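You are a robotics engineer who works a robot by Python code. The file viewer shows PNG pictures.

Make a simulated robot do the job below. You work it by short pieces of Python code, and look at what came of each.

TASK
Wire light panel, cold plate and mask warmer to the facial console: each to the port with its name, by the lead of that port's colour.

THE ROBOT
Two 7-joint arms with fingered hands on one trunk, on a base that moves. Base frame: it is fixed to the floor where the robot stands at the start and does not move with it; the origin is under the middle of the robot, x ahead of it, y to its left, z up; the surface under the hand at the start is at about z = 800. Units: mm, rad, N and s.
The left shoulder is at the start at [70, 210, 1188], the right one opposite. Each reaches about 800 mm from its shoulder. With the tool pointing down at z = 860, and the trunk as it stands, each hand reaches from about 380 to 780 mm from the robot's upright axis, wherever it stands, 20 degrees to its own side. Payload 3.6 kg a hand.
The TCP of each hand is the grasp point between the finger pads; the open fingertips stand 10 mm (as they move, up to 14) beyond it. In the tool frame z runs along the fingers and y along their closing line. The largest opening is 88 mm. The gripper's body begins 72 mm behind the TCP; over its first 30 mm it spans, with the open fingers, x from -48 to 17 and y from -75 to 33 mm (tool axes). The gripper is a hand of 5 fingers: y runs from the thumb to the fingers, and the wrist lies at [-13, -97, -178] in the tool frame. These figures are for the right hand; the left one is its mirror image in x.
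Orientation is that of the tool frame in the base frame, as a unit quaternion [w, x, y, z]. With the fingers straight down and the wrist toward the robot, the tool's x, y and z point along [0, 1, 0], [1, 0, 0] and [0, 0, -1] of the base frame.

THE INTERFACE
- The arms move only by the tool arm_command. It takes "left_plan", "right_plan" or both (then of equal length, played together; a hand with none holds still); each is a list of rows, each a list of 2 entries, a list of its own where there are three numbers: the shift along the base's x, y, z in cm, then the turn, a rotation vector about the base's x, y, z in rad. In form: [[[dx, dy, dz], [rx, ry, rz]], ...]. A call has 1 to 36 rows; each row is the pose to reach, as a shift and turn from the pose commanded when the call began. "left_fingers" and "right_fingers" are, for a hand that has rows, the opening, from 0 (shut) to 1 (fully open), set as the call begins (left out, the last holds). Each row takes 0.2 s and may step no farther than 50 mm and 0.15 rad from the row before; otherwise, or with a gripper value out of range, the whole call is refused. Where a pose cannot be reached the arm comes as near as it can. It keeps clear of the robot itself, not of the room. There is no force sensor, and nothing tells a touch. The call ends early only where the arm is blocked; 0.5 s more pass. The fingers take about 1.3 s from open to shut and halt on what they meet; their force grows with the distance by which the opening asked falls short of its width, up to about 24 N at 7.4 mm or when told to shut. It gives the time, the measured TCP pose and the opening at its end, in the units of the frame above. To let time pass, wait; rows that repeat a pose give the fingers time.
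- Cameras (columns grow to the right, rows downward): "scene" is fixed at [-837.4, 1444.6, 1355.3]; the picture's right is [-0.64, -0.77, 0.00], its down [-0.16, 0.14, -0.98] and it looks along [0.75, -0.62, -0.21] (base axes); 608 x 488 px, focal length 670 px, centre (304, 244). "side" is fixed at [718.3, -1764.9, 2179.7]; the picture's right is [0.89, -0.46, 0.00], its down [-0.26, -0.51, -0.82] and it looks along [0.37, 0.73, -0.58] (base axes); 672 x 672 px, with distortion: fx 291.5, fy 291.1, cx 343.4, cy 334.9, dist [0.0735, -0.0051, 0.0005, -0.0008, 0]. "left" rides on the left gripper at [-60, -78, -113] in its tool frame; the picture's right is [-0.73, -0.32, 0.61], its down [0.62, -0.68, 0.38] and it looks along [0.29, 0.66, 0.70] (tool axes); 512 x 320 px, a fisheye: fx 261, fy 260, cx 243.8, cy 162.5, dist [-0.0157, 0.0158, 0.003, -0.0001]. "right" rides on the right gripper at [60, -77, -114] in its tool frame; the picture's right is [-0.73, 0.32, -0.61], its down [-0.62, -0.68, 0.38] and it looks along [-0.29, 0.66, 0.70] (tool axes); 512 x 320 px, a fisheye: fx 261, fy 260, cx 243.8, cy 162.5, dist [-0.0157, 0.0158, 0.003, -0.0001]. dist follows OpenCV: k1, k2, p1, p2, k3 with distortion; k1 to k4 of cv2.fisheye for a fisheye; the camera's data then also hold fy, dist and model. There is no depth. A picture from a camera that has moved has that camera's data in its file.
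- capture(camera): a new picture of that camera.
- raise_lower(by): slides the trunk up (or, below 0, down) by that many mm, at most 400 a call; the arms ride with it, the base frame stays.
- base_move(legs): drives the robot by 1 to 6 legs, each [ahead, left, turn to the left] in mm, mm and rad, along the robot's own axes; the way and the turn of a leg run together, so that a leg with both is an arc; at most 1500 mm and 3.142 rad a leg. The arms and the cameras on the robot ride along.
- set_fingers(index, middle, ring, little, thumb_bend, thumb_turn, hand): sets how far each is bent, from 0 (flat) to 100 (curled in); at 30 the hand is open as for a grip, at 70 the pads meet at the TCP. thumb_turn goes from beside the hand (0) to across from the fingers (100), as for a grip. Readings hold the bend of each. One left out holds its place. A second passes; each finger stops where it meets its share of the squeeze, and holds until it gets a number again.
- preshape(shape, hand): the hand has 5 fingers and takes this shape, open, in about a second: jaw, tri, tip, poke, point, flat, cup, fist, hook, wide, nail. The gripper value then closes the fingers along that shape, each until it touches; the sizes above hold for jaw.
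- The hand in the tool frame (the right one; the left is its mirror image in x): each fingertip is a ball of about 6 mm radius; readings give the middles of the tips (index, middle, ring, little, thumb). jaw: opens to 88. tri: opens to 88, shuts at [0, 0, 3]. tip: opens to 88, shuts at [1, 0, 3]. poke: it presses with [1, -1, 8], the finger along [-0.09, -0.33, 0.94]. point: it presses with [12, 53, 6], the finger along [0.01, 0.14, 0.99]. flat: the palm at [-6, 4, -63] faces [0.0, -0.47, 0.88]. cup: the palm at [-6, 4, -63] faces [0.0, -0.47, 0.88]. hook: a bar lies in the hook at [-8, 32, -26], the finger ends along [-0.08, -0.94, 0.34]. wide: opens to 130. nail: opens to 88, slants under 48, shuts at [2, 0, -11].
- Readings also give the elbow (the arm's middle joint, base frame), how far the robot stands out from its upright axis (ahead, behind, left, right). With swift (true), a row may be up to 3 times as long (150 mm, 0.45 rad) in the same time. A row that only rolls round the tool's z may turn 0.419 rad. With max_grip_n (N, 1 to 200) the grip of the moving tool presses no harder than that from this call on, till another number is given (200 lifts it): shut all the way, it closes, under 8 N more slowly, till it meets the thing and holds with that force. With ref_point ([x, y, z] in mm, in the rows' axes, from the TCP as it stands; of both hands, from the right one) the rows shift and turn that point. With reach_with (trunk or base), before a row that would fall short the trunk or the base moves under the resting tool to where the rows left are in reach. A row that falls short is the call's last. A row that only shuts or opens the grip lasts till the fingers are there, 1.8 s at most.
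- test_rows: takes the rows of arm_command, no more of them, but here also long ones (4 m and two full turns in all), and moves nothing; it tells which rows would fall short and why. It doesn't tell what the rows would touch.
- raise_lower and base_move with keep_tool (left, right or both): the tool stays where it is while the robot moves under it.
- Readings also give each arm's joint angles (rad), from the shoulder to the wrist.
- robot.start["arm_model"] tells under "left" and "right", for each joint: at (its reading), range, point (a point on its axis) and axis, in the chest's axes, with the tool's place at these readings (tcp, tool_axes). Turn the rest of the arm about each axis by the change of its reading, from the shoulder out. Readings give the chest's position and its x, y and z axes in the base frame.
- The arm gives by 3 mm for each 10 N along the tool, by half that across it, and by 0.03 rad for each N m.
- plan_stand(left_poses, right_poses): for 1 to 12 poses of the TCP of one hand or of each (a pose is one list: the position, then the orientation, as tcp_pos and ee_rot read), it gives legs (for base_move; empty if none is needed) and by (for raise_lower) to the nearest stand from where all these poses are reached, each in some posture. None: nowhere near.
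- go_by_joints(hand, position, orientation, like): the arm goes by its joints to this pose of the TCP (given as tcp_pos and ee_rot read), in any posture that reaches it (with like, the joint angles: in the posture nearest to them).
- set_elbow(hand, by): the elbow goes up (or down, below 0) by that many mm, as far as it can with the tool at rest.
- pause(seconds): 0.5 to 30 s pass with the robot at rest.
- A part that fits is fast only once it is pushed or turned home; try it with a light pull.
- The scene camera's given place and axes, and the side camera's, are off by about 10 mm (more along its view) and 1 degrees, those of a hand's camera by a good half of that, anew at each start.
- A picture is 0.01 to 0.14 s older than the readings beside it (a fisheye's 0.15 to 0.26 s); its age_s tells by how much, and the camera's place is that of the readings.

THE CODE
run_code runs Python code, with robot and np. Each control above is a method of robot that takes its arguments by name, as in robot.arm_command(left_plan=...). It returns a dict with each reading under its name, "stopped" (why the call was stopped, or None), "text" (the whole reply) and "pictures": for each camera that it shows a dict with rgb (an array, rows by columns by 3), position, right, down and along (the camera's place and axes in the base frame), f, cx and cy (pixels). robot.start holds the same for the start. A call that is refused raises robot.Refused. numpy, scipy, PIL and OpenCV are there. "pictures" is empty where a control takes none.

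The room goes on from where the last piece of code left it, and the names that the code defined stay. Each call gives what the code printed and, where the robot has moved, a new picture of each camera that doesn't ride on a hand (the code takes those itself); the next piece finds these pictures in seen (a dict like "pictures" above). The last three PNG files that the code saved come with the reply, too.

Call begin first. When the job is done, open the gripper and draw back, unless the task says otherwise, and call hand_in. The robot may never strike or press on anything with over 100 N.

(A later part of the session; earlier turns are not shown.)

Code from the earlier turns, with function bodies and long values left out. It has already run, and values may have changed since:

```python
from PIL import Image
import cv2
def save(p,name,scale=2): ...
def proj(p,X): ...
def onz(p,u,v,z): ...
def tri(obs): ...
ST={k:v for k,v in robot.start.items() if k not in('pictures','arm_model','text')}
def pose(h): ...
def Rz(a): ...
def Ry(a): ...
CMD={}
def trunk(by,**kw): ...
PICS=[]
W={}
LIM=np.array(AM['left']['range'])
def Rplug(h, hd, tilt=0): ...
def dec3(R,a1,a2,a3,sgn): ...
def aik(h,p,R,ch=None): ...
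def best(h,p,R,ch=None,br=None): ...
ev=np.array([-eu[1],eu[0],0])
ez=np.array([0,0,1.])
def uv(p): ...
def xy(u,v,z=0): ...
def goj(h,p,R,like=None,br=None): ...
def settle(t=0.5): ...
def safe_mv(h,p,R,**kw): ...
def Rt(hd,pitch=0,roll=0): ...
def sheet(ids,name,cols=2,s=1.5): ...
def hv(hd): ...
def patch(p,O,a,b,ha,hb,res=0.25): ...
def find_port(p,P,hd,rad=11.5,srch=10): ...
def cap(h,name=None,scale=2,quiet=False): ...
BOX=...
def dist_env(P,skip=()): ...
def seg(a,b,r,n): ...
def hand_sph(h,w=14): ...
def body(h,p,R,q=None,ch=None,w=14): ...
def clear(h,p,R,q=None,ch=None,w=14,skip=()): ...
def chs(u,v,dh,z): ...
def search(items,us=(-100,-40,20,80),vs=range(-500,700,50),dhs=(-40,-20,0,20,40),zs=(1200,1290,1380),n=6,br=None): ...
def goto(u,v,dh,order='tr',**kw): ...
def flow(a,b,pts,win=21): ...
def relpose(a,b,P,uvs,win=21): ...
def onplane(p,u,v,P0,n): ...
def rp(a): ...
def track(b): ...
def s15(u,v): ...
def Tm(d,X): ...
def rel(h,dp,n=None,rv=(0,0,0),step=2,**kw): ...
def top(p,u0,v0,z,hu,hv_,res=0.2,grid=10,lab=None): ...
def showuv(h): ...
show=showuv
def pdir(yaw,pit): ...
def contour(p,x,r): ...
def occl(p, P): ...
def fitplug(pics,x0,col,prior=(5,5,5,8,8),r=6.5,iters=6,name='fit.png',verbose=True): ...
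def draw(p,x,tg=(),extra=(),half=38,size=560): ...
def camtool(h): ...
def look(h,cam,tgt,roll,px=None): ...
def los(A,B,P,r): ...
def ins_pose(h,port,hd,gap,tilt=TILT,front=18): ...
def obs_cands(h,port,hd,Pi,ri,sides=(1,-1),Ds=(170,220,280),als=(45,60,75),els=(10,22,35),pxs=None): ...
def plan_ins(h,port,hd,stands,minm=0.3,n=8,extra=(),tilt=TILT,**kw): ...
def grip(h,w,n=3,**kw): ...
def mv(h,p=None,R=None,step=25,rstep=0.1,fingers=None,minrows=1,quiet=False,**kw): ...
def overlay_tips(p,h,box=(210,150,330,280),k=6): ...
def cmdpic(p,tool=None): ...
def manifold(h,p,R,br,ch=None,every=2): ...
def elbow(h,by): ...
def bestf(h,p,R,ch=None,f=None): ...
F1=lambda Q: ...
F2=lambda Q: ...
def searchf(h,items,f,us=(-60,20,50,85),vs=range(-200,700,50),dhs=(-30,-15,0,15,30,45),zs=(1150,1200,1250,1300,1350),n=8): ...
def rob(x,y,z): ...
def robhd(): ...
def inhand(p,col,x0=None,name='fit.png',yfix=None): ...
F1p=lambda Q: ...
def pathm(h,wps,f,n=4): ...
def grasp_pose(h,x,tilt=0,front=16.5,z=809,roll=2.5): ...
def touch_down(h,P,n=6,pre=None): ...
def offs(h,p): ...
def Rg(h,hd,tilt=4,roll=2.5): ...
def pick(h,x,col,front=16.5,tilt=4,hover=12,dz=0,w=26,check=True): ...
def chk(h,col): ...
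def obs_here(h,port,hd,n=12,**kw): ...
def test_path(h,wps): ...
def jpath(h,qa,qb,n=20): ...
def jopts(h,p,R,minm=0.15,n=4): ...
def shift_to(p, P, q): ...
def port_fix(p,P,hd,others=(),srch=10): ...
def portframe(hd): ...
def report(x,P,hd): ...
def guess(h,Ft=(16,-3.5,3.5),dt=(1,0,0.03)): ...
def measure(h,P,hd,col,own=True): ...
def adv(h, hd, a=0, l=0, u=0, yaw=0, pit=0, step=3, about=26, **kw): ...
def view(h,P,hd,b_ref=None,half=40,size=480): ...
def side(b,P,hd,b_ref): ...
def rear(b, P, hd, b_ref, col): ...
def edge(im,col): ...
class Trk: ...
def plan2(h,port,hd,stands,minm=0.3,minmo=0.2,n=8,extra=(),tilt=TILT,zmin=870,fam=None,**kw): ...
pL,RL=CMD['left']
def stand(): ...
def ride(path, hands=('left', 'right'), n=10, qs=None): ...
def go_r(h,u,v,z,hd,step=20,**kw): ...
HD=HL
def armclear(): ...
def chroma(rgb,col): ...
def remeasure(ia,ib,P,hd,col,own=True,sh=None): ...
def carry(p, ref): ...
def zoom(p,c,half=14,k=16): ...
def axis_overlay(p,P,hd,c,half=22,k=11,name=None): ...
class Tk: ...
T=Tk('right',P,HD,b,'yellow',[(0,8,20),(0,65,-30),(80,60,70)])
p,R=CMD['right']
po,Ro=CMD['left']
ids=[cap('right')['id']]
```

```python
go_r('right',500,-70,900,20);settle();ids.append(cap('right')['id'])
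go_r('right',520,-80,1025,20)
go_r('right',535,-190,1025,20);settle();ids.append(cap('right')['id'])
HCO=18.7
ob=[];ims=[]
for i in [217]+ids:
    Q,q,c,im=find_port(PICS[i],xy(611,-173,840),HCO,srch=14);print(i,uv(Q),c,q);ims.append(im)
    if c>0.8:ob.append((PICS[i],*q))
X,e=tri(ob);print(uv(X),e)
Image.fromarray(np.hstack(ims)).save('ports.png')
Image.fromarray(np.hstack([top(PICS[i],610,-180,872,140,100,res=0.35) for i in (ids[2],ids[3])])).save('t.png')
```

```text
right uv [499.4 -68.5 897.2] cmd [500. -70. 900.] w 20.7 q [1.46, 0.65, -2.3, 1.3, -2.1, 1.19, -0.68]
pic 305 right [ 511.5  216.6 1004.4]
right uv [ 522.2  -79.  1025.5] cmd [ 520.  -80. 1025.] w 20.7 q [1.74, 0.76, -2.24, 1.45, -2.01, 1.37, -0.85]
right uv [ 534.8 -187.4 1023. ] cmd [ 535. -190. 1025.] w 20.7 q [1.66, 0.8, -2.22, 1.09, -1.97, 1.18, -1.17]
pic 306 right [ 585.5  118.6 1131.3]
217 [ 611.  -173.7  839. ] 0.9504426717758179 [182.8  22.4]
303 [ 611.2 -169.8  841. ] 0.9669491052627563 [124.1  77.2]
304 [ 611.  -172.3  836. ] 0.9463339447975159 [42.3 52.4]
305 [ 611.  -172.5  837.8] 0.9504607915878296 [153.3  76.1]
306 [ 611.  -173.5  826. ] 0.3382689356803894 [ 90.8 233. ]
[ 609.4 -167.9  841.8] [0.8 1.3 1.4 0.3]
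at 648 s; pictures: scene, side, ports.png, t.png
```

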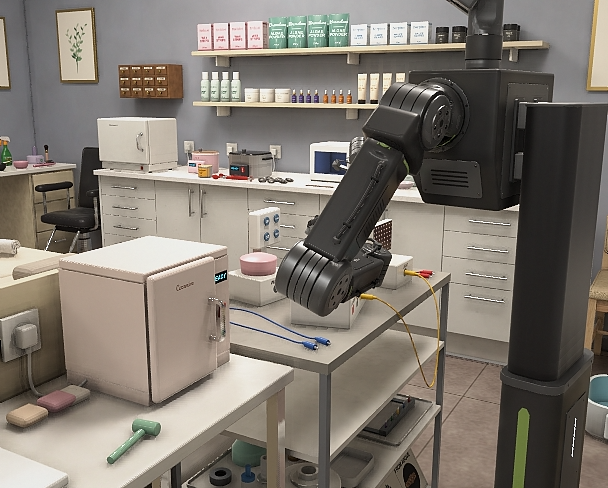

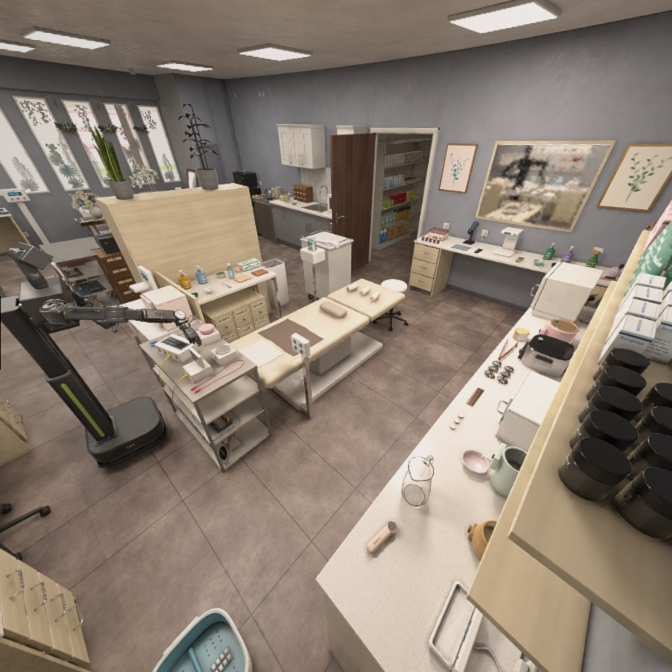

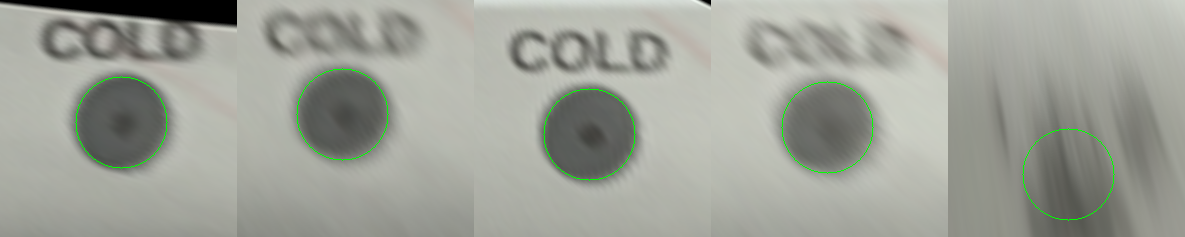

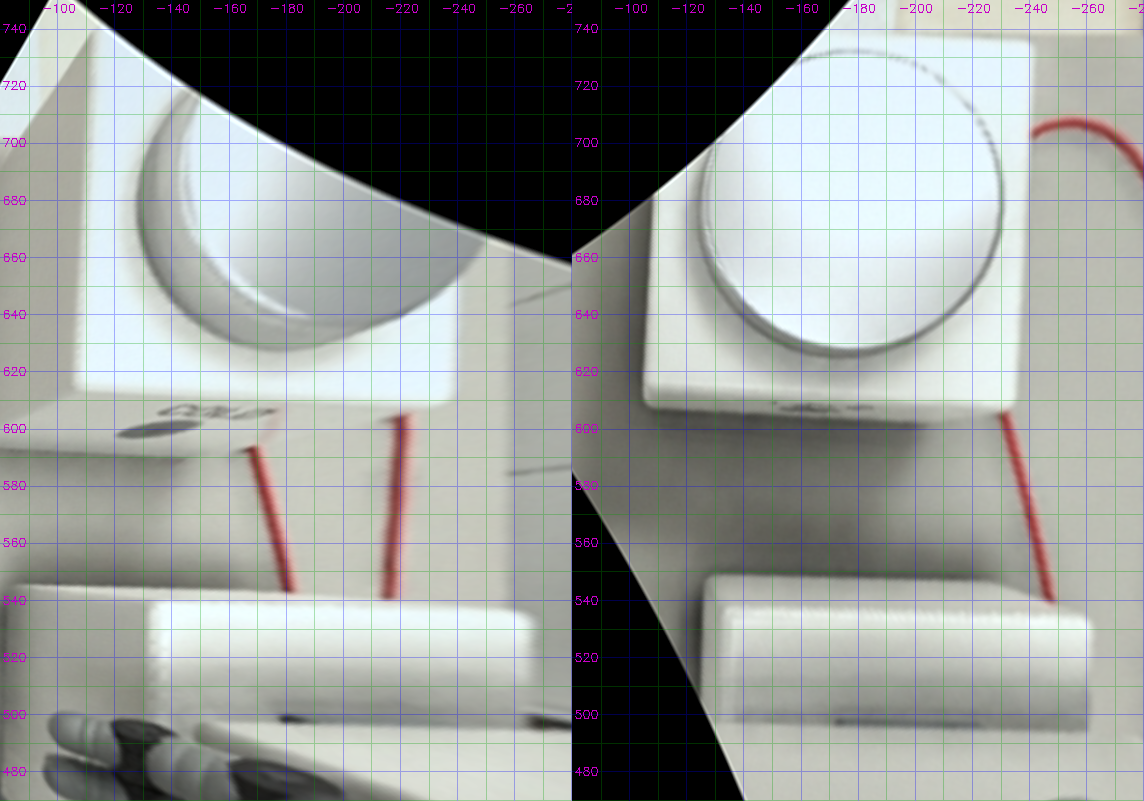

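```python
W['coPort']=xy(610.5,-171,839.8);HCO=18.9
BOX['cold']=[675.5,-174,65,65,872,-2.6];BOX['plate']=[675.5,-174,48,48,887,0]
for tilt in (0,2,4):
  for gap in (0,12,16,20):
    p,R=ins_pose('right',W['coPort'],HCO,gap,tilt);print(tilt,gap,clear('right',p,R,w=8))
b=PICS[221];a=PICS[220];t,R=a['tool']
ims=[]
for y in (0,20):
    im,_=patch(b,t+R@[-15,y,-50],-R[:,0],R[:,2],70,70,0.25)
    for xx in range(-80,60,10):
        c=int((70-(xx+15))/0.25);cv2.line(im,(c,0),(c,560),(0,160,0),1);cv2.putText(im,str(xx),(c-10,12),0,0.4,(255,0,255),1)
    for zz in range(-120,21,10):
        r=int((zz+50+70)/0.25);cv2.line(im,(0,r),(560,r),(0,160,0),1);cv2.putText(im,str(zz),(2,r),0,0.4,(255,0,255),1)
    ims.append(im)
Image.fromarray(np.hstack(ims)).save('t.png')
print(ST['right_fingertips'])
```

```text
0 0 [(-1.0, 'cold', 4), (7.0, 'light', 23), (17.0, 'plate', 5)]
0 12 [(-2.0, 'light', 23), (11.0, 'cold', 4), (24.0, 'panel', 32)]
0 16 [(-3.0, 'light', 23), (15.0, 'cold', 4), (20.0, 'panel', 32)]
0 20 [(-3.0, 'light', 23), (16.0, 'panel', 32), (19.0, 'cold', 4)]
2 0 [(0.0, 'cold', 4), (5.0, 'light', 23), (18.0, 'plate', 4)]
2 12 [(-4.0, 'light', 23), (12.0, 'cold', 4), (20.0, 'panel', 32)]
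2 16 [(-5.0, 'light', 23), (16.0, 'cold', 4), (16.0, 'panel', 32)]
2 20 [(-5.0, 'light', 23), (12.0, 'panel', 32), (20.0, 'cold', 4)]
4 0 [(1.0, 'cold', 4), (3.0, 'light', 23), (19.0, 'plate', 4)]
4 12 [(-6.0, 'light', 23), (13.0, 'cold', 4), (16.0, 'panel', 32)]
4 16 [(-6.0, 'light', 23), (12.0, 'panel', 32), (17.0, 'cold', 4)]
4 20 [(-6.0, 'light', 23), (8.0, 'panel', 32), (21.0, 'cold', 4)]
[[7.3, 16.3, 3.0], [-7.2, 16.3, 4.4], [-21.3, -4.4, -47.0], [-30.6, -7.8, -51.9], [0.5, -17.3, 2.2]]
at 648 s; pictures: t.png
```

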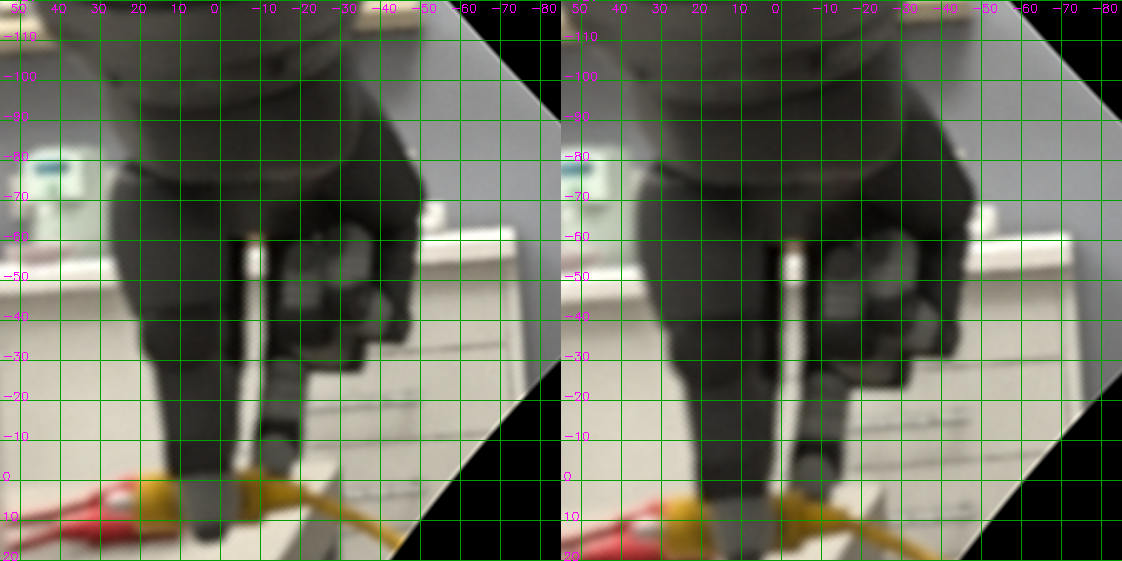

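```python
Rp=Rplug('right',HCO,6)
items=[(xy(583,-153,930),Rp),(xy(583,-153,856),Rp),(xy(630,-155,856),Rp)]
r=searchf('right',items,F1p,us=(20,),vs=(300,350,400),dhs=(-10,0,10,20,30),zs=(1200,1250,1300),n=10)
for p_,R_ in items:print(clear('right',p_,R_,w=2))
show('right')
```

```text
(0.34, (20, 400, 20, 1300), [0.34, 0.55, 0.49], [1.1, 1.4, -1.8, 1.2, -2.1, 1.1, -1.0])
(0.28, (20, 350, 10, 1300), [0.28, 0.38, 0.47], [1.6, 1.1, -2.3, 1.3, -2.0, 1.1, -0.9])
(0.27, (20, 350, 20, 1300), [0.27, 0.43, 0.47], [1.5, 1.4, -2.2, 1.4, -2.1, 1.1, -0.9])
(0.25, (20, 400, 10, 1250), [0.25, 0.38, 0.45], [1.7, 1.2, -2.3, 1.2, -2.0, 1.1, -1.1])
(0.22, (20, 300, 10, 1300), [0.22, 0.32, 0.37], [1.6, 1.0, -2.3, 1.4, -2.0, 1.2, -0.7])
(0.21, (20, 350, 0, 1250), [0.21, 0.33, 0.38], [1.7, 0.8, -2.4, 1.2, -1.9, 1.2, -0.9])
(0.2, (20, 400, 0, 1200), [0.2, 0.32, 0.37], [1.8, 0.9, -2.4, 1.1, -1.9, 1.2, -1.1])
(0.18, (20, 300, 0, 1250), [0.18, 0.27, 0.31], [1.7, 0.8, -2.4, 1.3, -1.9, 1.2, -0.8])
(0.17, (20, 300, 20, 1300), [0.17, 0.36, 0.41], [1.7, 1.4, -2.4, 1.5, -2.1, 1.2, -0.7])
(0.17, (20, 300, -10, 1200), [0.17, 0.21, 0.25], [1.8, 0.5, -2.4, 1.2, -1.7, 1.2, -0.9])
[(24.0, 'panel', 27), (48.0, 'plate', 0), (53.0, 'cold', 0)]
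[(5.0, 'light', 23), (14.0, 'cold', 0), (20.0, 'panel', 32)]
[(-26.0, 'cold', 12), (-16.0, 'plate', 0), (41.0, 'light', 23)]
right uv [ 535.  -187.3 1022.9] cmd [ 535. -190. 1025.] w 20.7 q [1.66, 0.8, -2.22, 1.09, -1.97, 1.18, -1.17]
at 648 s; pictures: none, as the robot has not moved
```

```python
grip('right',3,n=4,max_grip_n=8)
safe_mv('right',xy(595,-153,1010),Rp,step=15)
safe_mv('right',xy(590,-153,945),Rp,step=15)
goto(20,400,12,keep_tool='right');trunk(1290-ST['chest position'][2],keep_tool='right');show('right')
print(test_path('right',[(xy(583,-153,900),Rp),(xy(583,-153,856),Rp),(xy(630,-155,856),Rp)]))
safe_mv('right',xy(583,-153,895),Rp,step=8)
settle();p0=cap('right','r0.png',2)
safe_mv('right',xy(584,-153,857),Rp,step=5)
settle();p1=cap('right','r.png',2)
```

```text
grip 4.1 [70.0, 71.0, 97.0, 98.0, 68.0, 100.0] [7.9, 6.2, 2.6] [-6.8, 5.3, 2.7] [-0.2, -4.2, 0.7]
right uv [ 594.7 -150.9 1009.9] cmd [ 595. -153. 1010.] w 2.9 q [1.52, 0.56, -2.13, 0.73, -1.86, 1.14, -1.27]
right uv [ 589.4 -151.5  944.7] cmd [ 590. -153.  945.] w 2.9 q [1.35, 0.46, -2.11, 0.51, -1.84, 1.03, -1.3]
base None [-130.7, 378.8, 0.577]
 at uv [ 17.2 400.3] dh 11.559664779048497
trunk None [-124.3, 378.8, 1291.9]
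right uv [ 587.5 -153.5  944. ] cmd None w 2.9 q [1.6, 1.22, -2.26, 1.18, -2.02, 1.09, -1.03]
every row is in reach
right uv [ 583.7 -151.5  893.4] cmd [ 583. -153.  895.] w 2.9 q [1.4, 1.16, -2.17, 1.08, -2.03, 1.0, -0.99]
pic 307 right [ 619.3  162.9 1006. ]
right uv [ 584.4 -152.3  856.1] cmd [ 584. -153.  857.] w 2.9 q [1.28, 1.07, -2.16, 0.95, -1.97, 0.91, -0.97]
pic 308 right [619.3 163.8 968. ]
at 665 s; pictures: scene, side, r0.png, r.png
```

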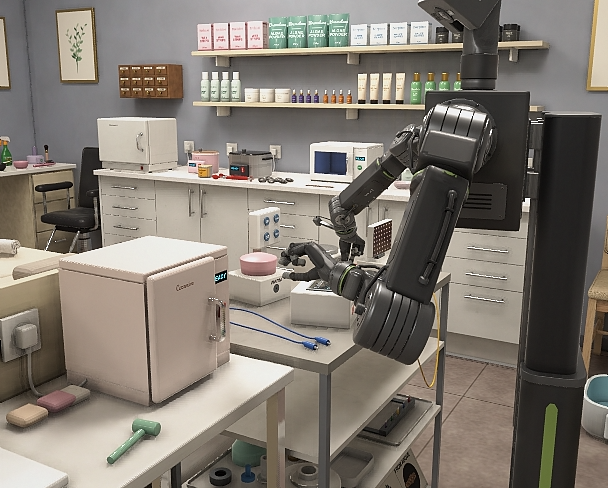

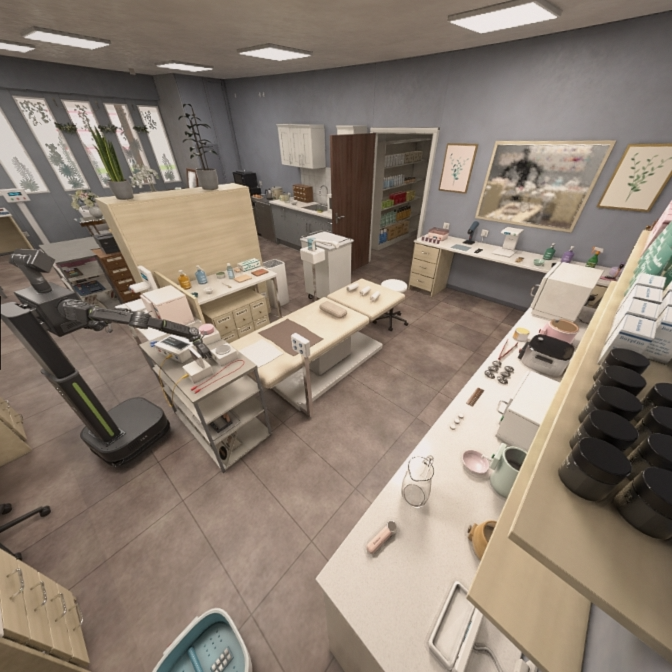

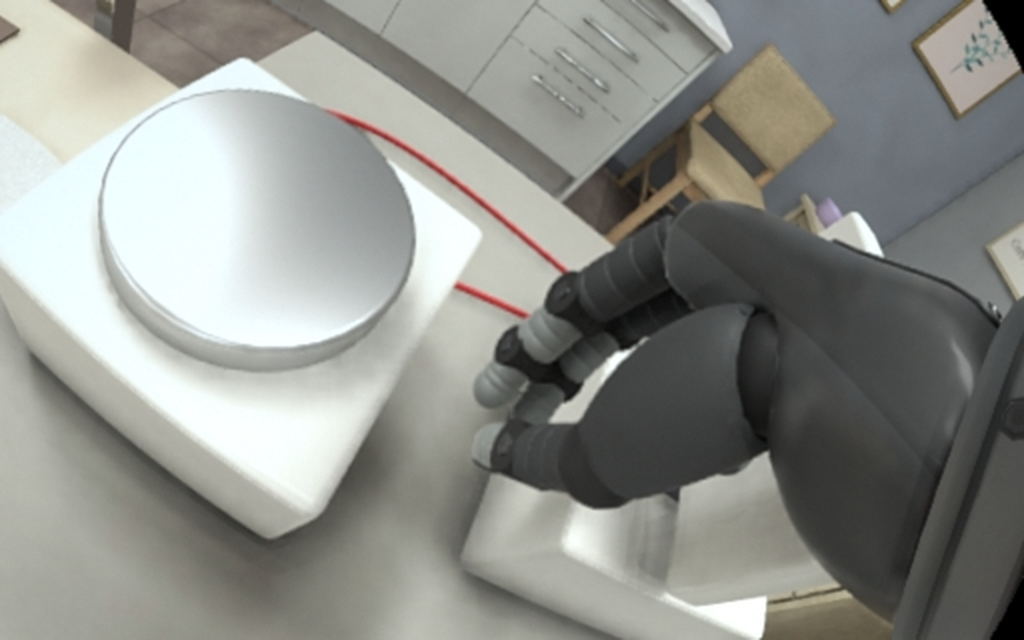

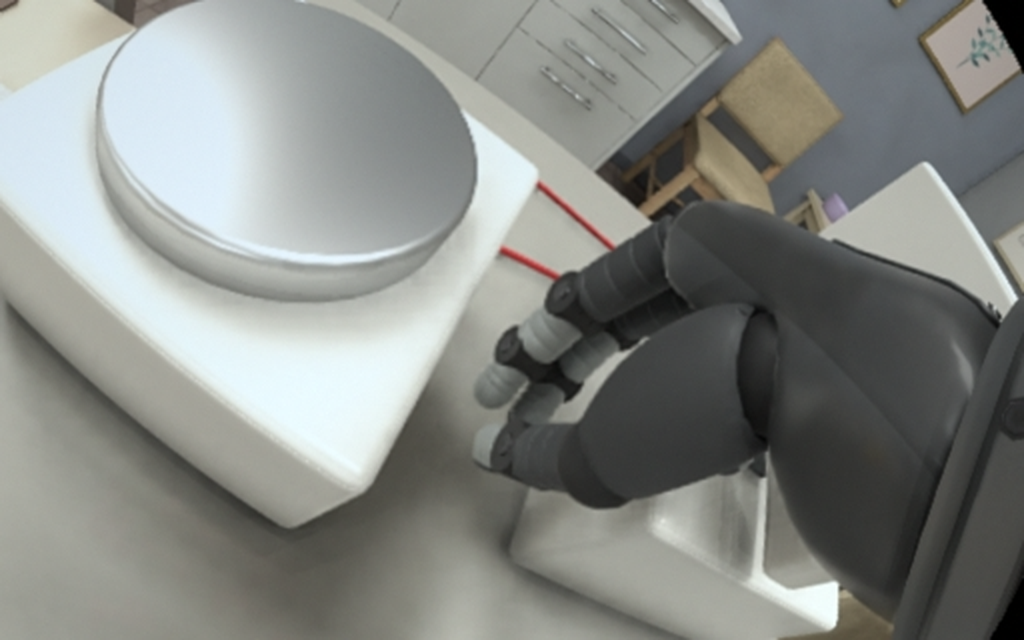

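```python
for a_ in (12,10,10):
    adv('right',HCO,a=a_,step=1.5);settle();show('right');print(ST['right_fingertips'][0])
p2=cap('right','r.png',2)
Image.fromarray(np.hstack([top(p,640,-170,872,70,90,res=0.35) for p in (p1,p2)])).save('t.png')
```

```text
right uv [ 595.3 -152.8  855.7] cmd [ 596.  -153.5  857. ] w 2.9 q [1.25, 1.02, -2.14, 0.85, -1.92, 0.9, -1.04]
[7.4, 6.6, 3.1]
right uv [ 603.4 -153.8  856.1] cmd [ 606. -154.  857.] w 2.2 q [1.22, 0.98, -2.12, 0.75, -1.87, 0.9, -1.09]
[6.0, 6.1, 4.4]
right uv [ 613.3 -154.6  856.9] cmd [ 616.  -154.5  857. ] w 2.7 q [1.19, 0.92, -2.09, 0.64, -1.82, 0.89, -1.17]
[7.1, 8.1, 3.9]
pic 309 right [649.5 172.1 968. ]
at 672 s; pictures: scene, side, r.png, t.png
```

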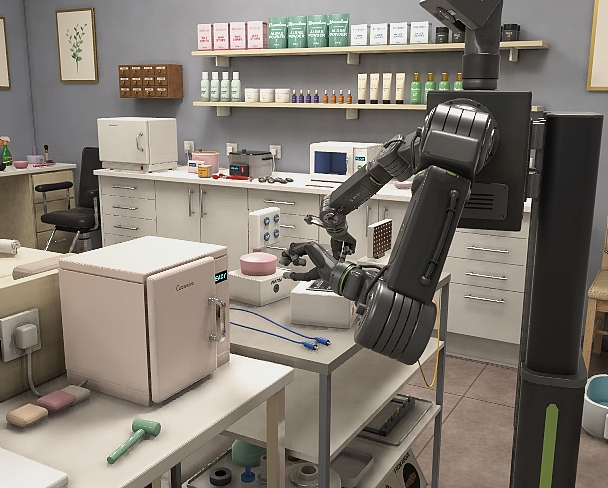

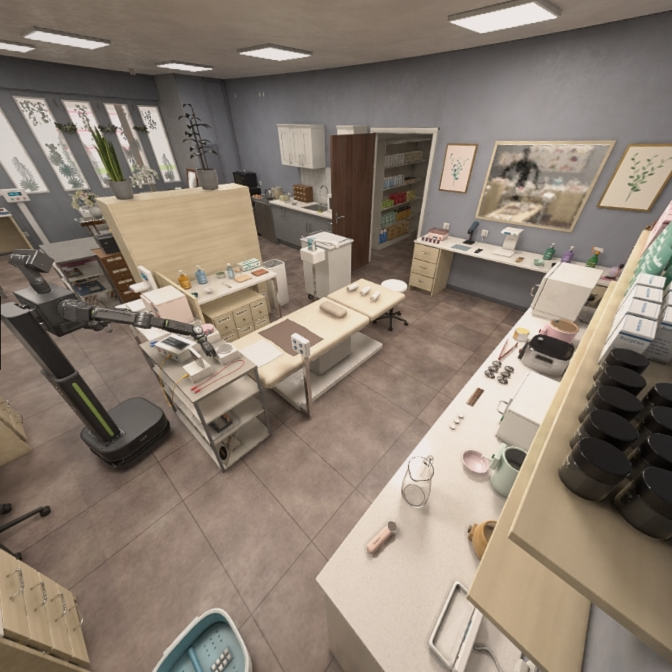

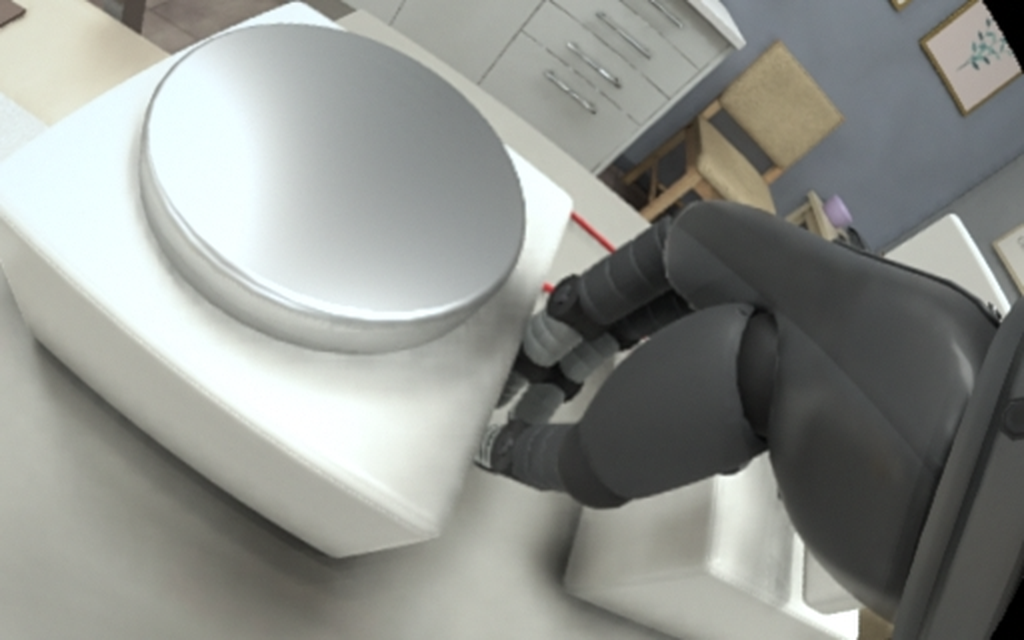

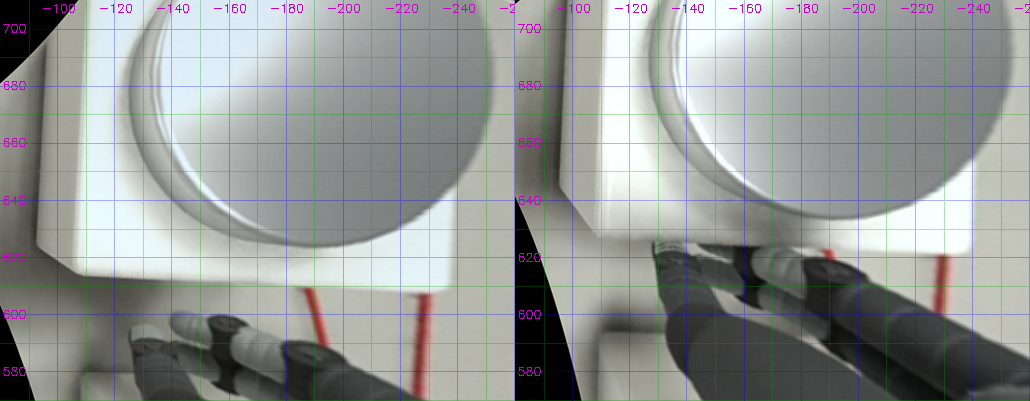

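```python
adv('right',HCO,a=-5,step=1.5);settle()
prev=cap('right',quiet=True);M=portframe(HCO);c0=CMD['right'][0].copy();relm=0
def ownflow(a,b,X,hd,win=21):
    q=proj(a,X);f=flow(a,b,[q],win)[0]
    if f is None:return float('nan')
    e=proj(a,X-hv(hd))-q;return float(np.array(f)@e/(e@e))
hand=0
for i in range(15):
    adv('right',HCO,a=1,step=1.5);settle();p=cap('right',quiet=True)
    Xd=onz(prev,*proj(prev,xy(650,-137,886)),886)
    r_=ownflow(prev,p,onz(prev,150,160,880),HCO);h_=ownflow(prev,p,onz(prev,356,283,872),HCO);relm+=r_;hand+=h_
    print(i+1,'lag read %.1f'%(M@(CMD['right'][0]-pose('right')[0]))[0],'hand vs cold %.2f'%relm,'hand vs light %.2f'%hand,ST['right_fingertips'][0]);prev=p
save(p,'r.png',2)
```

```text
1 lag read -0.3 hand vs cold -0.49 hand vs light -0.07 [7.3, 8.8, 3.1]
2 lag read -0.1 hand vs cold 0.06 hand vs light 0.32 [6.7, 6.8, 2.6]
3 lag read 1.0 hand vs cold 0.19 hand vs light 0.79 [6.7, 7.3, 3.8]
4 lag read 1.5 hand vs cold 0.23 hand vs light 0.91 [6.9, 6.9, 3.5]
5 lag read 2.3 hand vs cold 0.06 hand vs light 0.66 [6.9, 6.9, 3.5]
6 lag read 2.8 hand vs cold 0.69 hand vs light 0.51 [6.8, 8.4, 3.0]
7 lag read 5.3 hand vs cold 1.35 hand vs light 0.89 [6.7, 7.3, 2.5]
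8 lag read 5.9 hand vs cold 1.09 hand vs light 1.22 [6.8, 7.6, 5.1]
9 lag read 3.9 hand vs cold 0.65 hand vs light 2.58 [7.2, 7.0, 4.3]
10 lag read 4.9 hand vs cold 1.10 hand vs light 3.50 [6.7, 8.2, 2.9]
11 lag read 4.3 hand vs cold 0.94 hand vs light 4.82 [7.5, 7.7, 2.8]
12 lag read 4.7 hand vs cold 1.37 hand vs light 5.00 [7.2, 8.1, 4.3]
13 lag read 3.8 hand vs cold 0.97 hand vs light 5.50 [6.7, 7.2, 2.6]
14 lag read 4.6 hand vs cold 0.80 hand vs light 7.01 [6.7, 7.2, 2.6]
15 lag read 3.7 hand vs cold 1.17 hand vs light 8.11 [6.7, 7.2, 2.6]
at 691 s; pictures: scene, side, r.png
```

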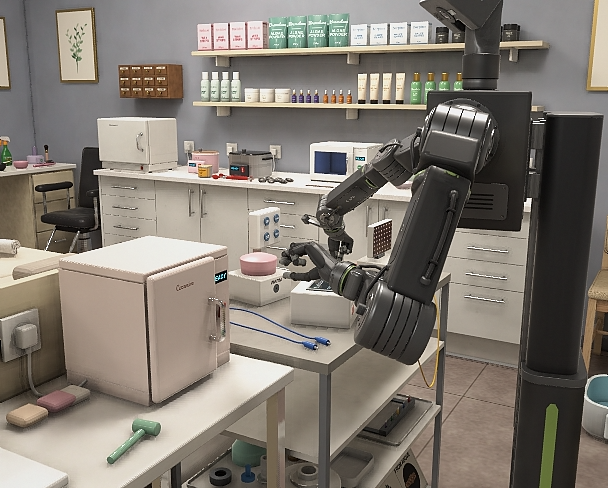

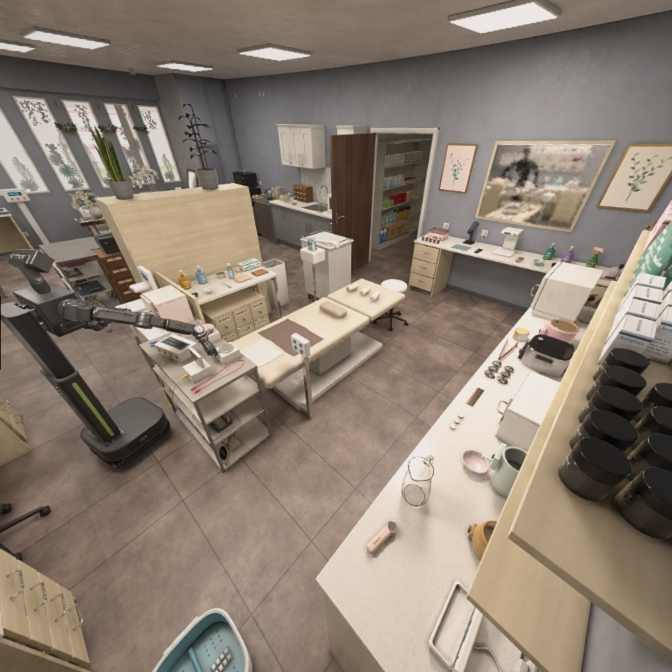

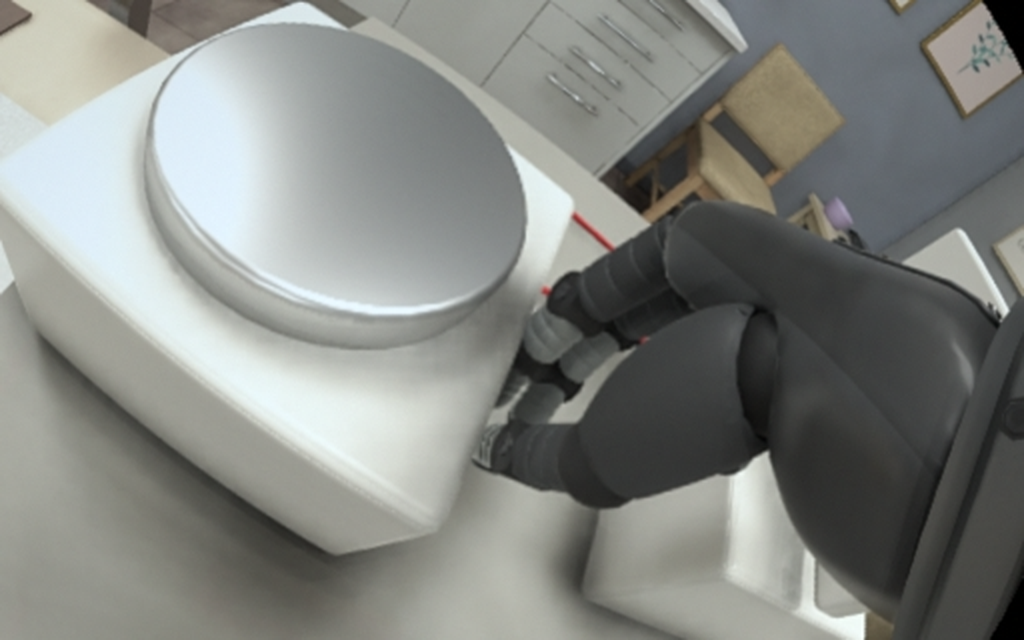

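```python
adv('right',HCO,a=3.5,step=1.2)
adv('right',HCO,a=-25,step=3)
safe_mv('right',xy(595,-153,900),Rp,step=8);settle();ids=[cap('right')['id']]
safe_mv('right',xy(570,-80,915),Rg('right',20),step=10)
for (u,v,z,hd) in [(520,-70,885,20),(485,-70,870,15)]:
    go_r('right',u,v,z,hd,step=10);settle();ids.append(cap('right')['id'])
ob=[];ims=[]
for i in ids[1:]:
    Q,q,c,im=find_port(PICS[i],xy(634.5,-173,840),HCO,srch=14);print(i,uv(Q),c,q);ims.append(im)
Image.fromarray(np.hstack(ims)).save('ports.png')
Image.fromarray(np.hstack([top(PICS[i],660,-175,872,140,100,res=0.35) for i in (ids[0],ids[1])])).save('t.png')
```

```text
right uv [ 594.  -151.   900.5] cmd [ 595. -153.  900.] w 3.7 q [1.39, 1.14, -2.13, 1.04, -2.01, 1.02, -1.02]
pic 326 right [ 628.   166.2 1011.7]
right uv [568.9 -76.9 914.8] cmd [570. -80. 915.] w 3.7 q [1.48, 1.2, -2.13, 1.41, -2.17, 1.27, -0.8]
right uv [518.7 -69.5 884.9] cmd [520. -70. 885.] w 3.7 q [1.42, 1.27, -2.16, 1.57, -2.27, 1.27, -0.65]
pic 327 right [530.  221.8 992.9]
right uv [483.8 -69.4 870.5] cmd [485. -70. 870.] w 3.7 q [1.4, 1.3, -2.2, 1.64, -2.27, 1.28, -0.52]
pic 328 right [504.5 206.6 978.4]
327 [ 634.6 -170.5  844. ] 0.9587849378585815 [154.5  61.5]
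328 [ 634.5 -173.5  841.2] 0.9657061100006104 [116.5  29.3]
at 702 s; pictures: scene, side, ports.png, t.png
```

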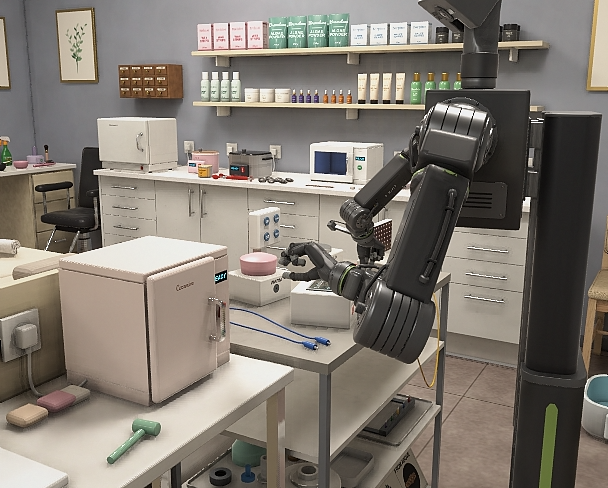

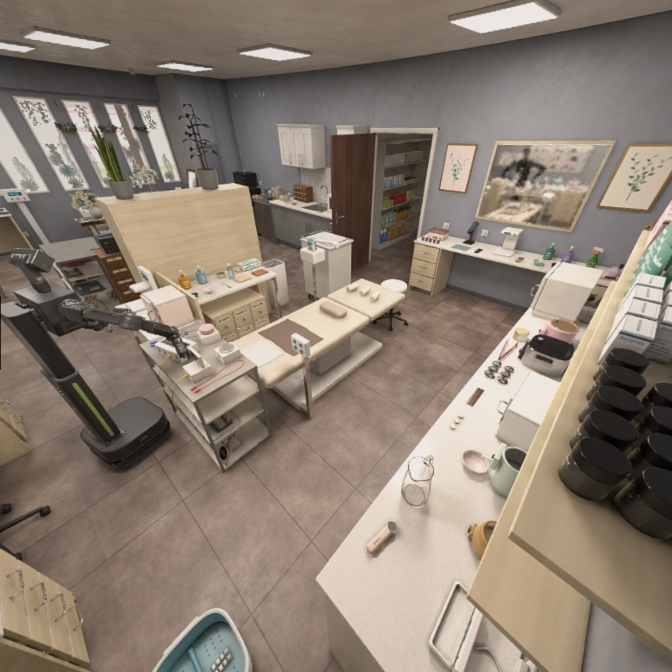

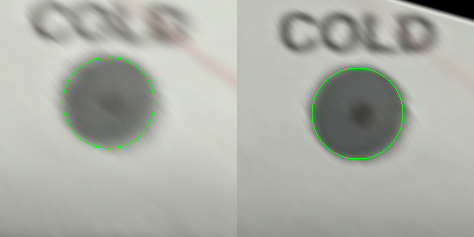

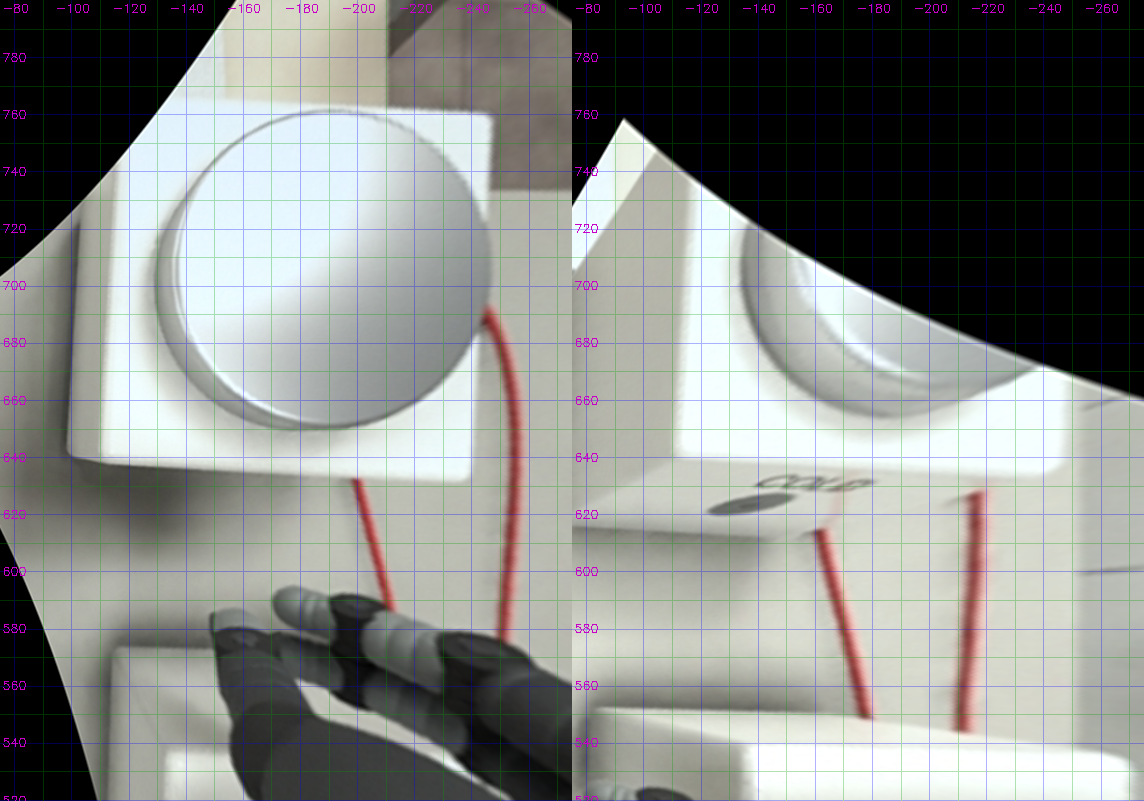

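```python
W['coPort']=xy(635,-175,840);HCO=18.7
BOX['cold']=[700,-178,65,65,872,-2.8];BOX['plate']=[700,-178,48,48,887,0]
print(LIM)
Fq=lambda Q:(Q[:,5]>0)&(Q[:,4]<-0.3)
for st in [(20,400,12,1290),(20,400,0,1390),(20,400,-20,1390),(20,500,0,1390),(0,600,-20,1390),(0,660,-35,1390),(0,660,-35,1300),(-60,500,0,1350),(-100,600,0,1300),(-100,600,-20,1300)]:
    out=[]
    for (u,v,z,hd) in [(404,360,812,188),(390,355,860,150),(380,340,880,110),(360,300,890,70),(350,200,890,45),(360,14,845,36)]:
        m,q=bestf('right',xy(u,v,z),Rg('right',hd),chs(*st),Fq);out.append((round(float(m),2),None if q is None else q.round(1).tolist()))
    print(st,[o[0] for o in out],out[0][1],out[2][1])
```

```text
[[-1.2  3. ]
 [-0.4  2.6]
 [-2.6  2.6]
 [ 0.   2.5]
 [-2.9  2.9]
 [-1.4  1.4]
 [-3.   3. ]]
(20, 400, 12, 1290) [0.5, 0.03, -1.0, -1.0, -1.0, 0.03] [0.1, 0.6, -0.6, 1.8, -2.1, 0.9, 2.5] None
(20, 400, 0, 1390) [0.8, 0.07, -1.0, -1.0, -1.0, 0.15] [0.4, 0.4, -1.2, 1.3, -1.8, 0.6, 2.2] None
(20, 400, -20, 1390) [0.44, 0.17, -1.0, 0.04, 0.03, 0.2] [0.7, 0.0, -1.6, 0.8, -1.5, 0.6, 1.9] None
(20, 500, 0, 1390) [0.94, 0.37, -1.0, -1.0, -1.0, 0.1] [0.6, 0.7, -1.5, 1.3, -1.2, 0.5, 1.8] None
(0, 600, -20, 1390) [0.49, 0.58, -1.0, 0.01, 0.18, 0.33] [0.8, 0.2, -1.6, 0.5, -0.9, 0.9, 1.3] None
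(0, 660, -35, 1390) [-1.0, 0.72, 0.22, 0.05, 0.26, -1.0] None [0.5, 0.4, -1.1, 1.4, -2.6, 0.6, -2.8]
(0, 660, -35, 1300) [-1.0, 0.61, 0.28, 0.16, 0.31, 0.55] None [0.8, 0.6, -1.3, 1.7, -2.6, 0.8, -2.5]
(-60, 500, 0, 1350) [0.85, 0.37, -1.0, 0.07, 0.08, 0.27] [0.9, 0.6, -1.7, 1.1, -0.9, 0.6, 1.7] None
(-100, 600, 0, 1300) [0.64, 0.38, 0.08, 0.15, 0.19, 0.43] [1.1, 0.7, -1.8, 1.0, -0.6, 0.8, 1.5] [0.2, 0.8, -0.6, 1.9, -2.8, 0.9, -2.3]
(-100, 600, -20, 1300) [-1.0, 0.44, 0.21, 0.3, 0.24, 0.54] None [1.1, 0.6, -1.7, 1.6, -2.7, 0.7, -2.0]
at 702 s; pictures: none, as the robot has not moved
```

```python
Fm=lambda Q:(Q[:,5]<0)&(Q[:,4]>-0.3)&(Q[:,2]<0)
wpB=[(404,360,812,188),(400,355,850,160),(395,350,870,130),(385,340,880,100),(370,320,890,70),(355,260,890,45),(350,150,890,36),(360,14,845,36),(427,25,843,36)]
out=[]
for u in (-160,-100,-40,20):
  for v in (500,560,620,680):
    for dh in (-40,-30,-20,-10,0):
      for z in (1250,1300,1350):
        ms=[];qs=[]
        for (a,b,c,hd) in wpB:
            m,q=bestf('right',xy(a,b,c),Rg('right',hd),chs(u,v,dh,z),Fm);ms.append(round(float(m),2));qs.append(q)
            if m<0:break
        if min(ms)>0:out.append((min(ms),(u,v,dh,z),ms,qs[0].round(1).tolist(),qs[-1].round(1).tolist()))
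out.sort(reverse=True)
for o in out[:12]:print(o)
```

```text
(0.21, (-40, 680, 0, 1350), [0.49, 0.85, 0.87, 0.68, 0.31, 0.21, 0.4, 0.85, 0.41], [0.7, 0.8, -1.4, 0.9, 2.3, -0.9, -1.8], [0.8, 0.8, -1.5, 0.4, 0.9, -0.5, 1.6])
(0.19, (-40, 680, -20, 1250), [0.42, 0.8, 0.83, 0.61, 0.29, 0.19, 0.27, 0.62, 0.49], [1.2, 0.5, -1.9, 0.9, 2.4, -1.0, -1.7], [0.9, 0.3, -0.1, 0.5, -0.2, -0.9, 1.0])
(0.18, (-40, 680, -10, 1300), [0.48, 0.85, 0.82, 0.63, 0.29, 0.18, 0.32, 0.72, 0.56], [1.0, 0.7, -1.7, 0.9, 2.3, -0.9, -1.7], [0.7, 0.5, -0.1, 0.6, -0.1, -0.8, 1.0])
(0.17, (20, 680, -30, 1250), [0.47, 0.75, 0.76, 0.57, 0.28, 0.17, 0.26, 0.59, 0.64], [1.2, 0.4, -1.9, 1.0, 2.4, -0.9, -1.7], [1.3, 0.5, -1.9, 0.7, 0.9, -0.8, 1.6])
(0.17, (-40, 620, -30, 1250), [0.41, 0.77, 0.8, 0.55, 0.27, 0.17, 0.25, 0.52, 0.49], [1.2, 0.1, -1.9, 0.7, 2.4, -1.0, -1.6], [1.2, 0.3, -1.7, 0.5, 0.8, -0.9, 1.5])
(0.17, (-100, 560, -20, 1250), [0.44, 0.81, 0.8, 0.5, 0.26, 0.17, 0.18, 0.41, 0.5], [1.2, 0.1, -1.9, 0.7, 2.4, -1.0, -1.6], [1.3, 0.4, -2.0, 0.7, 1.0, -0.9, 1.8])
(0.17, (-160, 560, 0, 1300), [0.4, 0.9, 0.91, 0.54, 0.26, 0.17, 0.21, 0.52, 0.45], [1.0, 0.4, -1.6, 0.4, 2.4, -1.0, -1.7], [1.1, 0.6, -1.7, 0.5, 0.9, -0.8, 1.7])
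(0.16, (20, 680, -10, 1350), [0.56, 0.92, 0.79, 0.61, 0.3, 0.16, 0.33, 0.8, 0.71], [0.8, 0.8, -1.5, 1.0, 2.2, -0.9, -1.8], [0.8, 0.9, -1.4, 0.7, 0.6, -0.7, 1.7])
(0.16, (20, 620, -40, 1250), [0.47, 0.76, 0.79, 0.54, 0.25, 0.16, 0.25, 0.5, 0.56], [1.2, 0.1, -2.0, 0.9, 2.4, -0.9, -1.6], [1.3, 0.2, -2.0, 0.7, 0.9, -0.9, 1.6])
(0.16, (-40, 560, -30, 1300), [0.38, 0.71, 0.81, 0.49, 0.22, 0.16, 0.2, 0.47, 0.55], [1.0, -0.0, -1.6, 0.5, 2.1, -1.0, -1.6], [1.2, 0.2, -1.9, 0.6, 0.9, -0.9, 1.8])
(0.15, (20, 680, 0, 1350), [0.61, 0.94, 0.7, 0.53, 0.29, 0.15, 0.38, 0.83, 0.84], [0.5, 1.0, -1.3, 1.2, 2.2, -0.8, -1.8], [0.8, 1.1, -1.7, 0.9, 0.7, -0.6, 2.0])
(0.15, (20, 680, -20, 1300), [0.53, 0.87, 0.74, 0.56, 0.25, 0.15, 0.3, 0.66, 0.7], [1.1, 0.6, -1.8, 1.1, 2.3, -0.9, -1.7], [1.1, 0.7, -1.9, 0.8, 0.8, -0.7, 1.7])
at 702 s; pictures: none, as the robot has not moved
```

```python
go_r('right',490,-65,960,20)
goto(20,400,-10,keep_tool='right')
go_r('right',430,-60,1000,25)
goto(20,400,-28,keep_tool='right');show('right');show('left')
ride([(20,680,-28,1290),(20,680,-28,1270)])
```

```text
NOT OK right hand would fall short: row 2 (row 2: joint 3, 6 at its end (1 is at the shoulder); short by 13.0 mm and 0.017 rad; another posture of the arm reaches the last pose; with reach_with the robot looks for a place from which the rows are in reach)
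right fingertips at the last pose, as now bent (base frame): [[489.0, 115.0, 957.0], [475.0, 110.0, 956.0], [453.0, 119.0, 1005.0], [444.0, 117.0, 1009.0], [476.0, 128.0, 956.0]]
Traceback (most recent call last):
  File "code137", line 1, in <module>
    go_r('right',490,-65,960,20)
    ~~~~^^^^^^^^^^^^^^^^^^^^^^^^
  File "code105", line 2, in go_r
    if not safe_mv(h,xy(u,v,z),Rg(h,hd),step=step,**kw):raise RuntimeError('reach')
                                                        ^^^^^^^^^^^^^^^^^^^^^^^^^^^
RuntimeError: reach
at 702 s; pictures: scene, side
```

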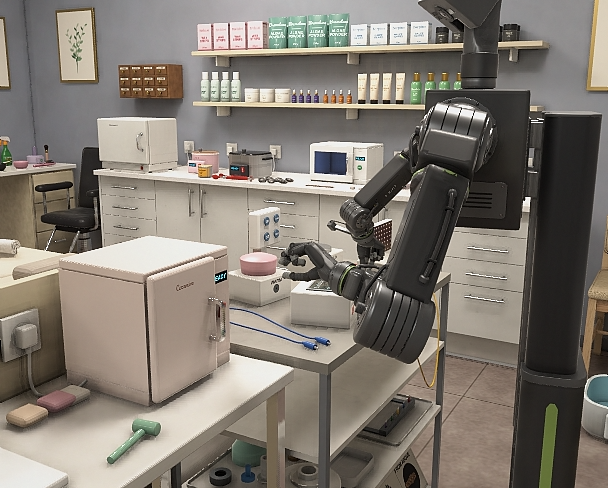

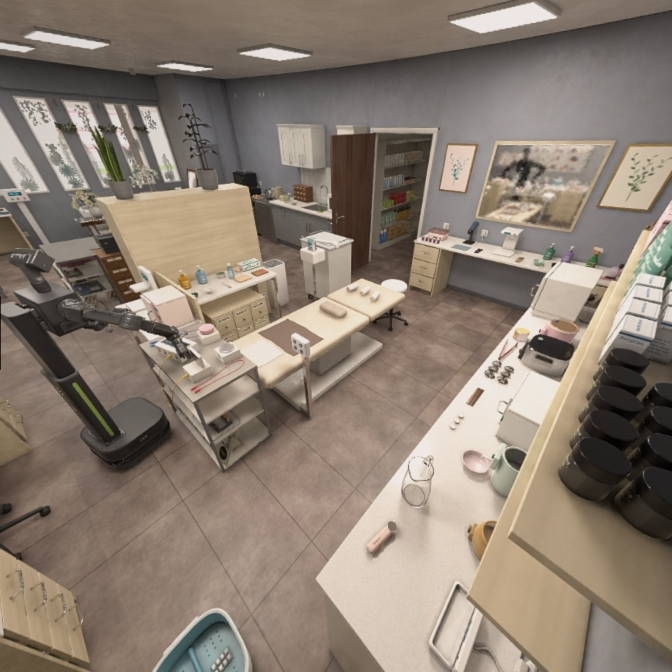

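```python
go_r('right',490,-65,885,20)
goto(20,400,-15,keep_tool='right');show('right')
go_r('right',470,-60,960,25)
goto(20,400,-28,keep_tool='right');show('right')
go_r('right',440,-60,1000,28);show('left')
ride([(20,680,-28,1290),(20,680,-28,1270)])
```

```text
right uv [489.2 -64.  884.6] cmd [490. -65. 885.] w 3.7 q [1.43, 1.34, -2.19, 1.7, -2.32, 1.3, -0.58]
base None [-127.1, 383.4, 0.116]
 at uv [ 22.3 403.3] dh -14.85368957648245
right uv [490.4 -64.5 885.1] cmd None w 3.7 q [1.38, 0.63, -2.06, 1.33, -2.23, 1.33, -0.76]
right uv [469.5 -59.4 958.4] cmd [470. -60. 960.] w 3.7 q [1.65, 0.76, -2.21, 1.65, -2.18, 1.38, -0.76]
base None [-127.3, 377.5, -0.105]
 at uv [ 19.9 397.9] dh -27.516056848873646
right uv [472.4 -55.9 958.6] cmd None w 3.7 q [1.57, 0.4, -2.11, 1.39, -2.13, 1.36, -0.88]
right uv [438.  -62.5 998.9] cmd [ 440.  -60. 1000.] w 3.7 q [1.76, 0.5, -2.24, 1.64, -2.09, 1.32, -0.83]
left uv [ 398.3  267.1 1020.6] cmd None w 13.0 q [0.19, 0.75, -1.31, 2.17, -1.53, -1.06, 1.36]
  to [20.0, 680.0, -28.0, 1290.0] left (105.0, 'handle', 12, np.float64(1.0)) tcp [ 391.  548. 1017.]
  to [20.0, 680.0, -28.0, 1290.0] right (67.0, 'panel', 0, np.float64(0.0)) tcp [428. 218. 997.]
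  to [20.0, 680.0, -28.0, 1270.0] left (99.0, 'handle', 12, np.float64(1.0)) tcp [391. 548. 997.]
  to [20.0, 680.0, -28.0, 1270.0] right (82.0, 'console', 12, np.float64(1.0)) tcp [428. 218. 977.]
at 714 s; pictures: scene, side
```

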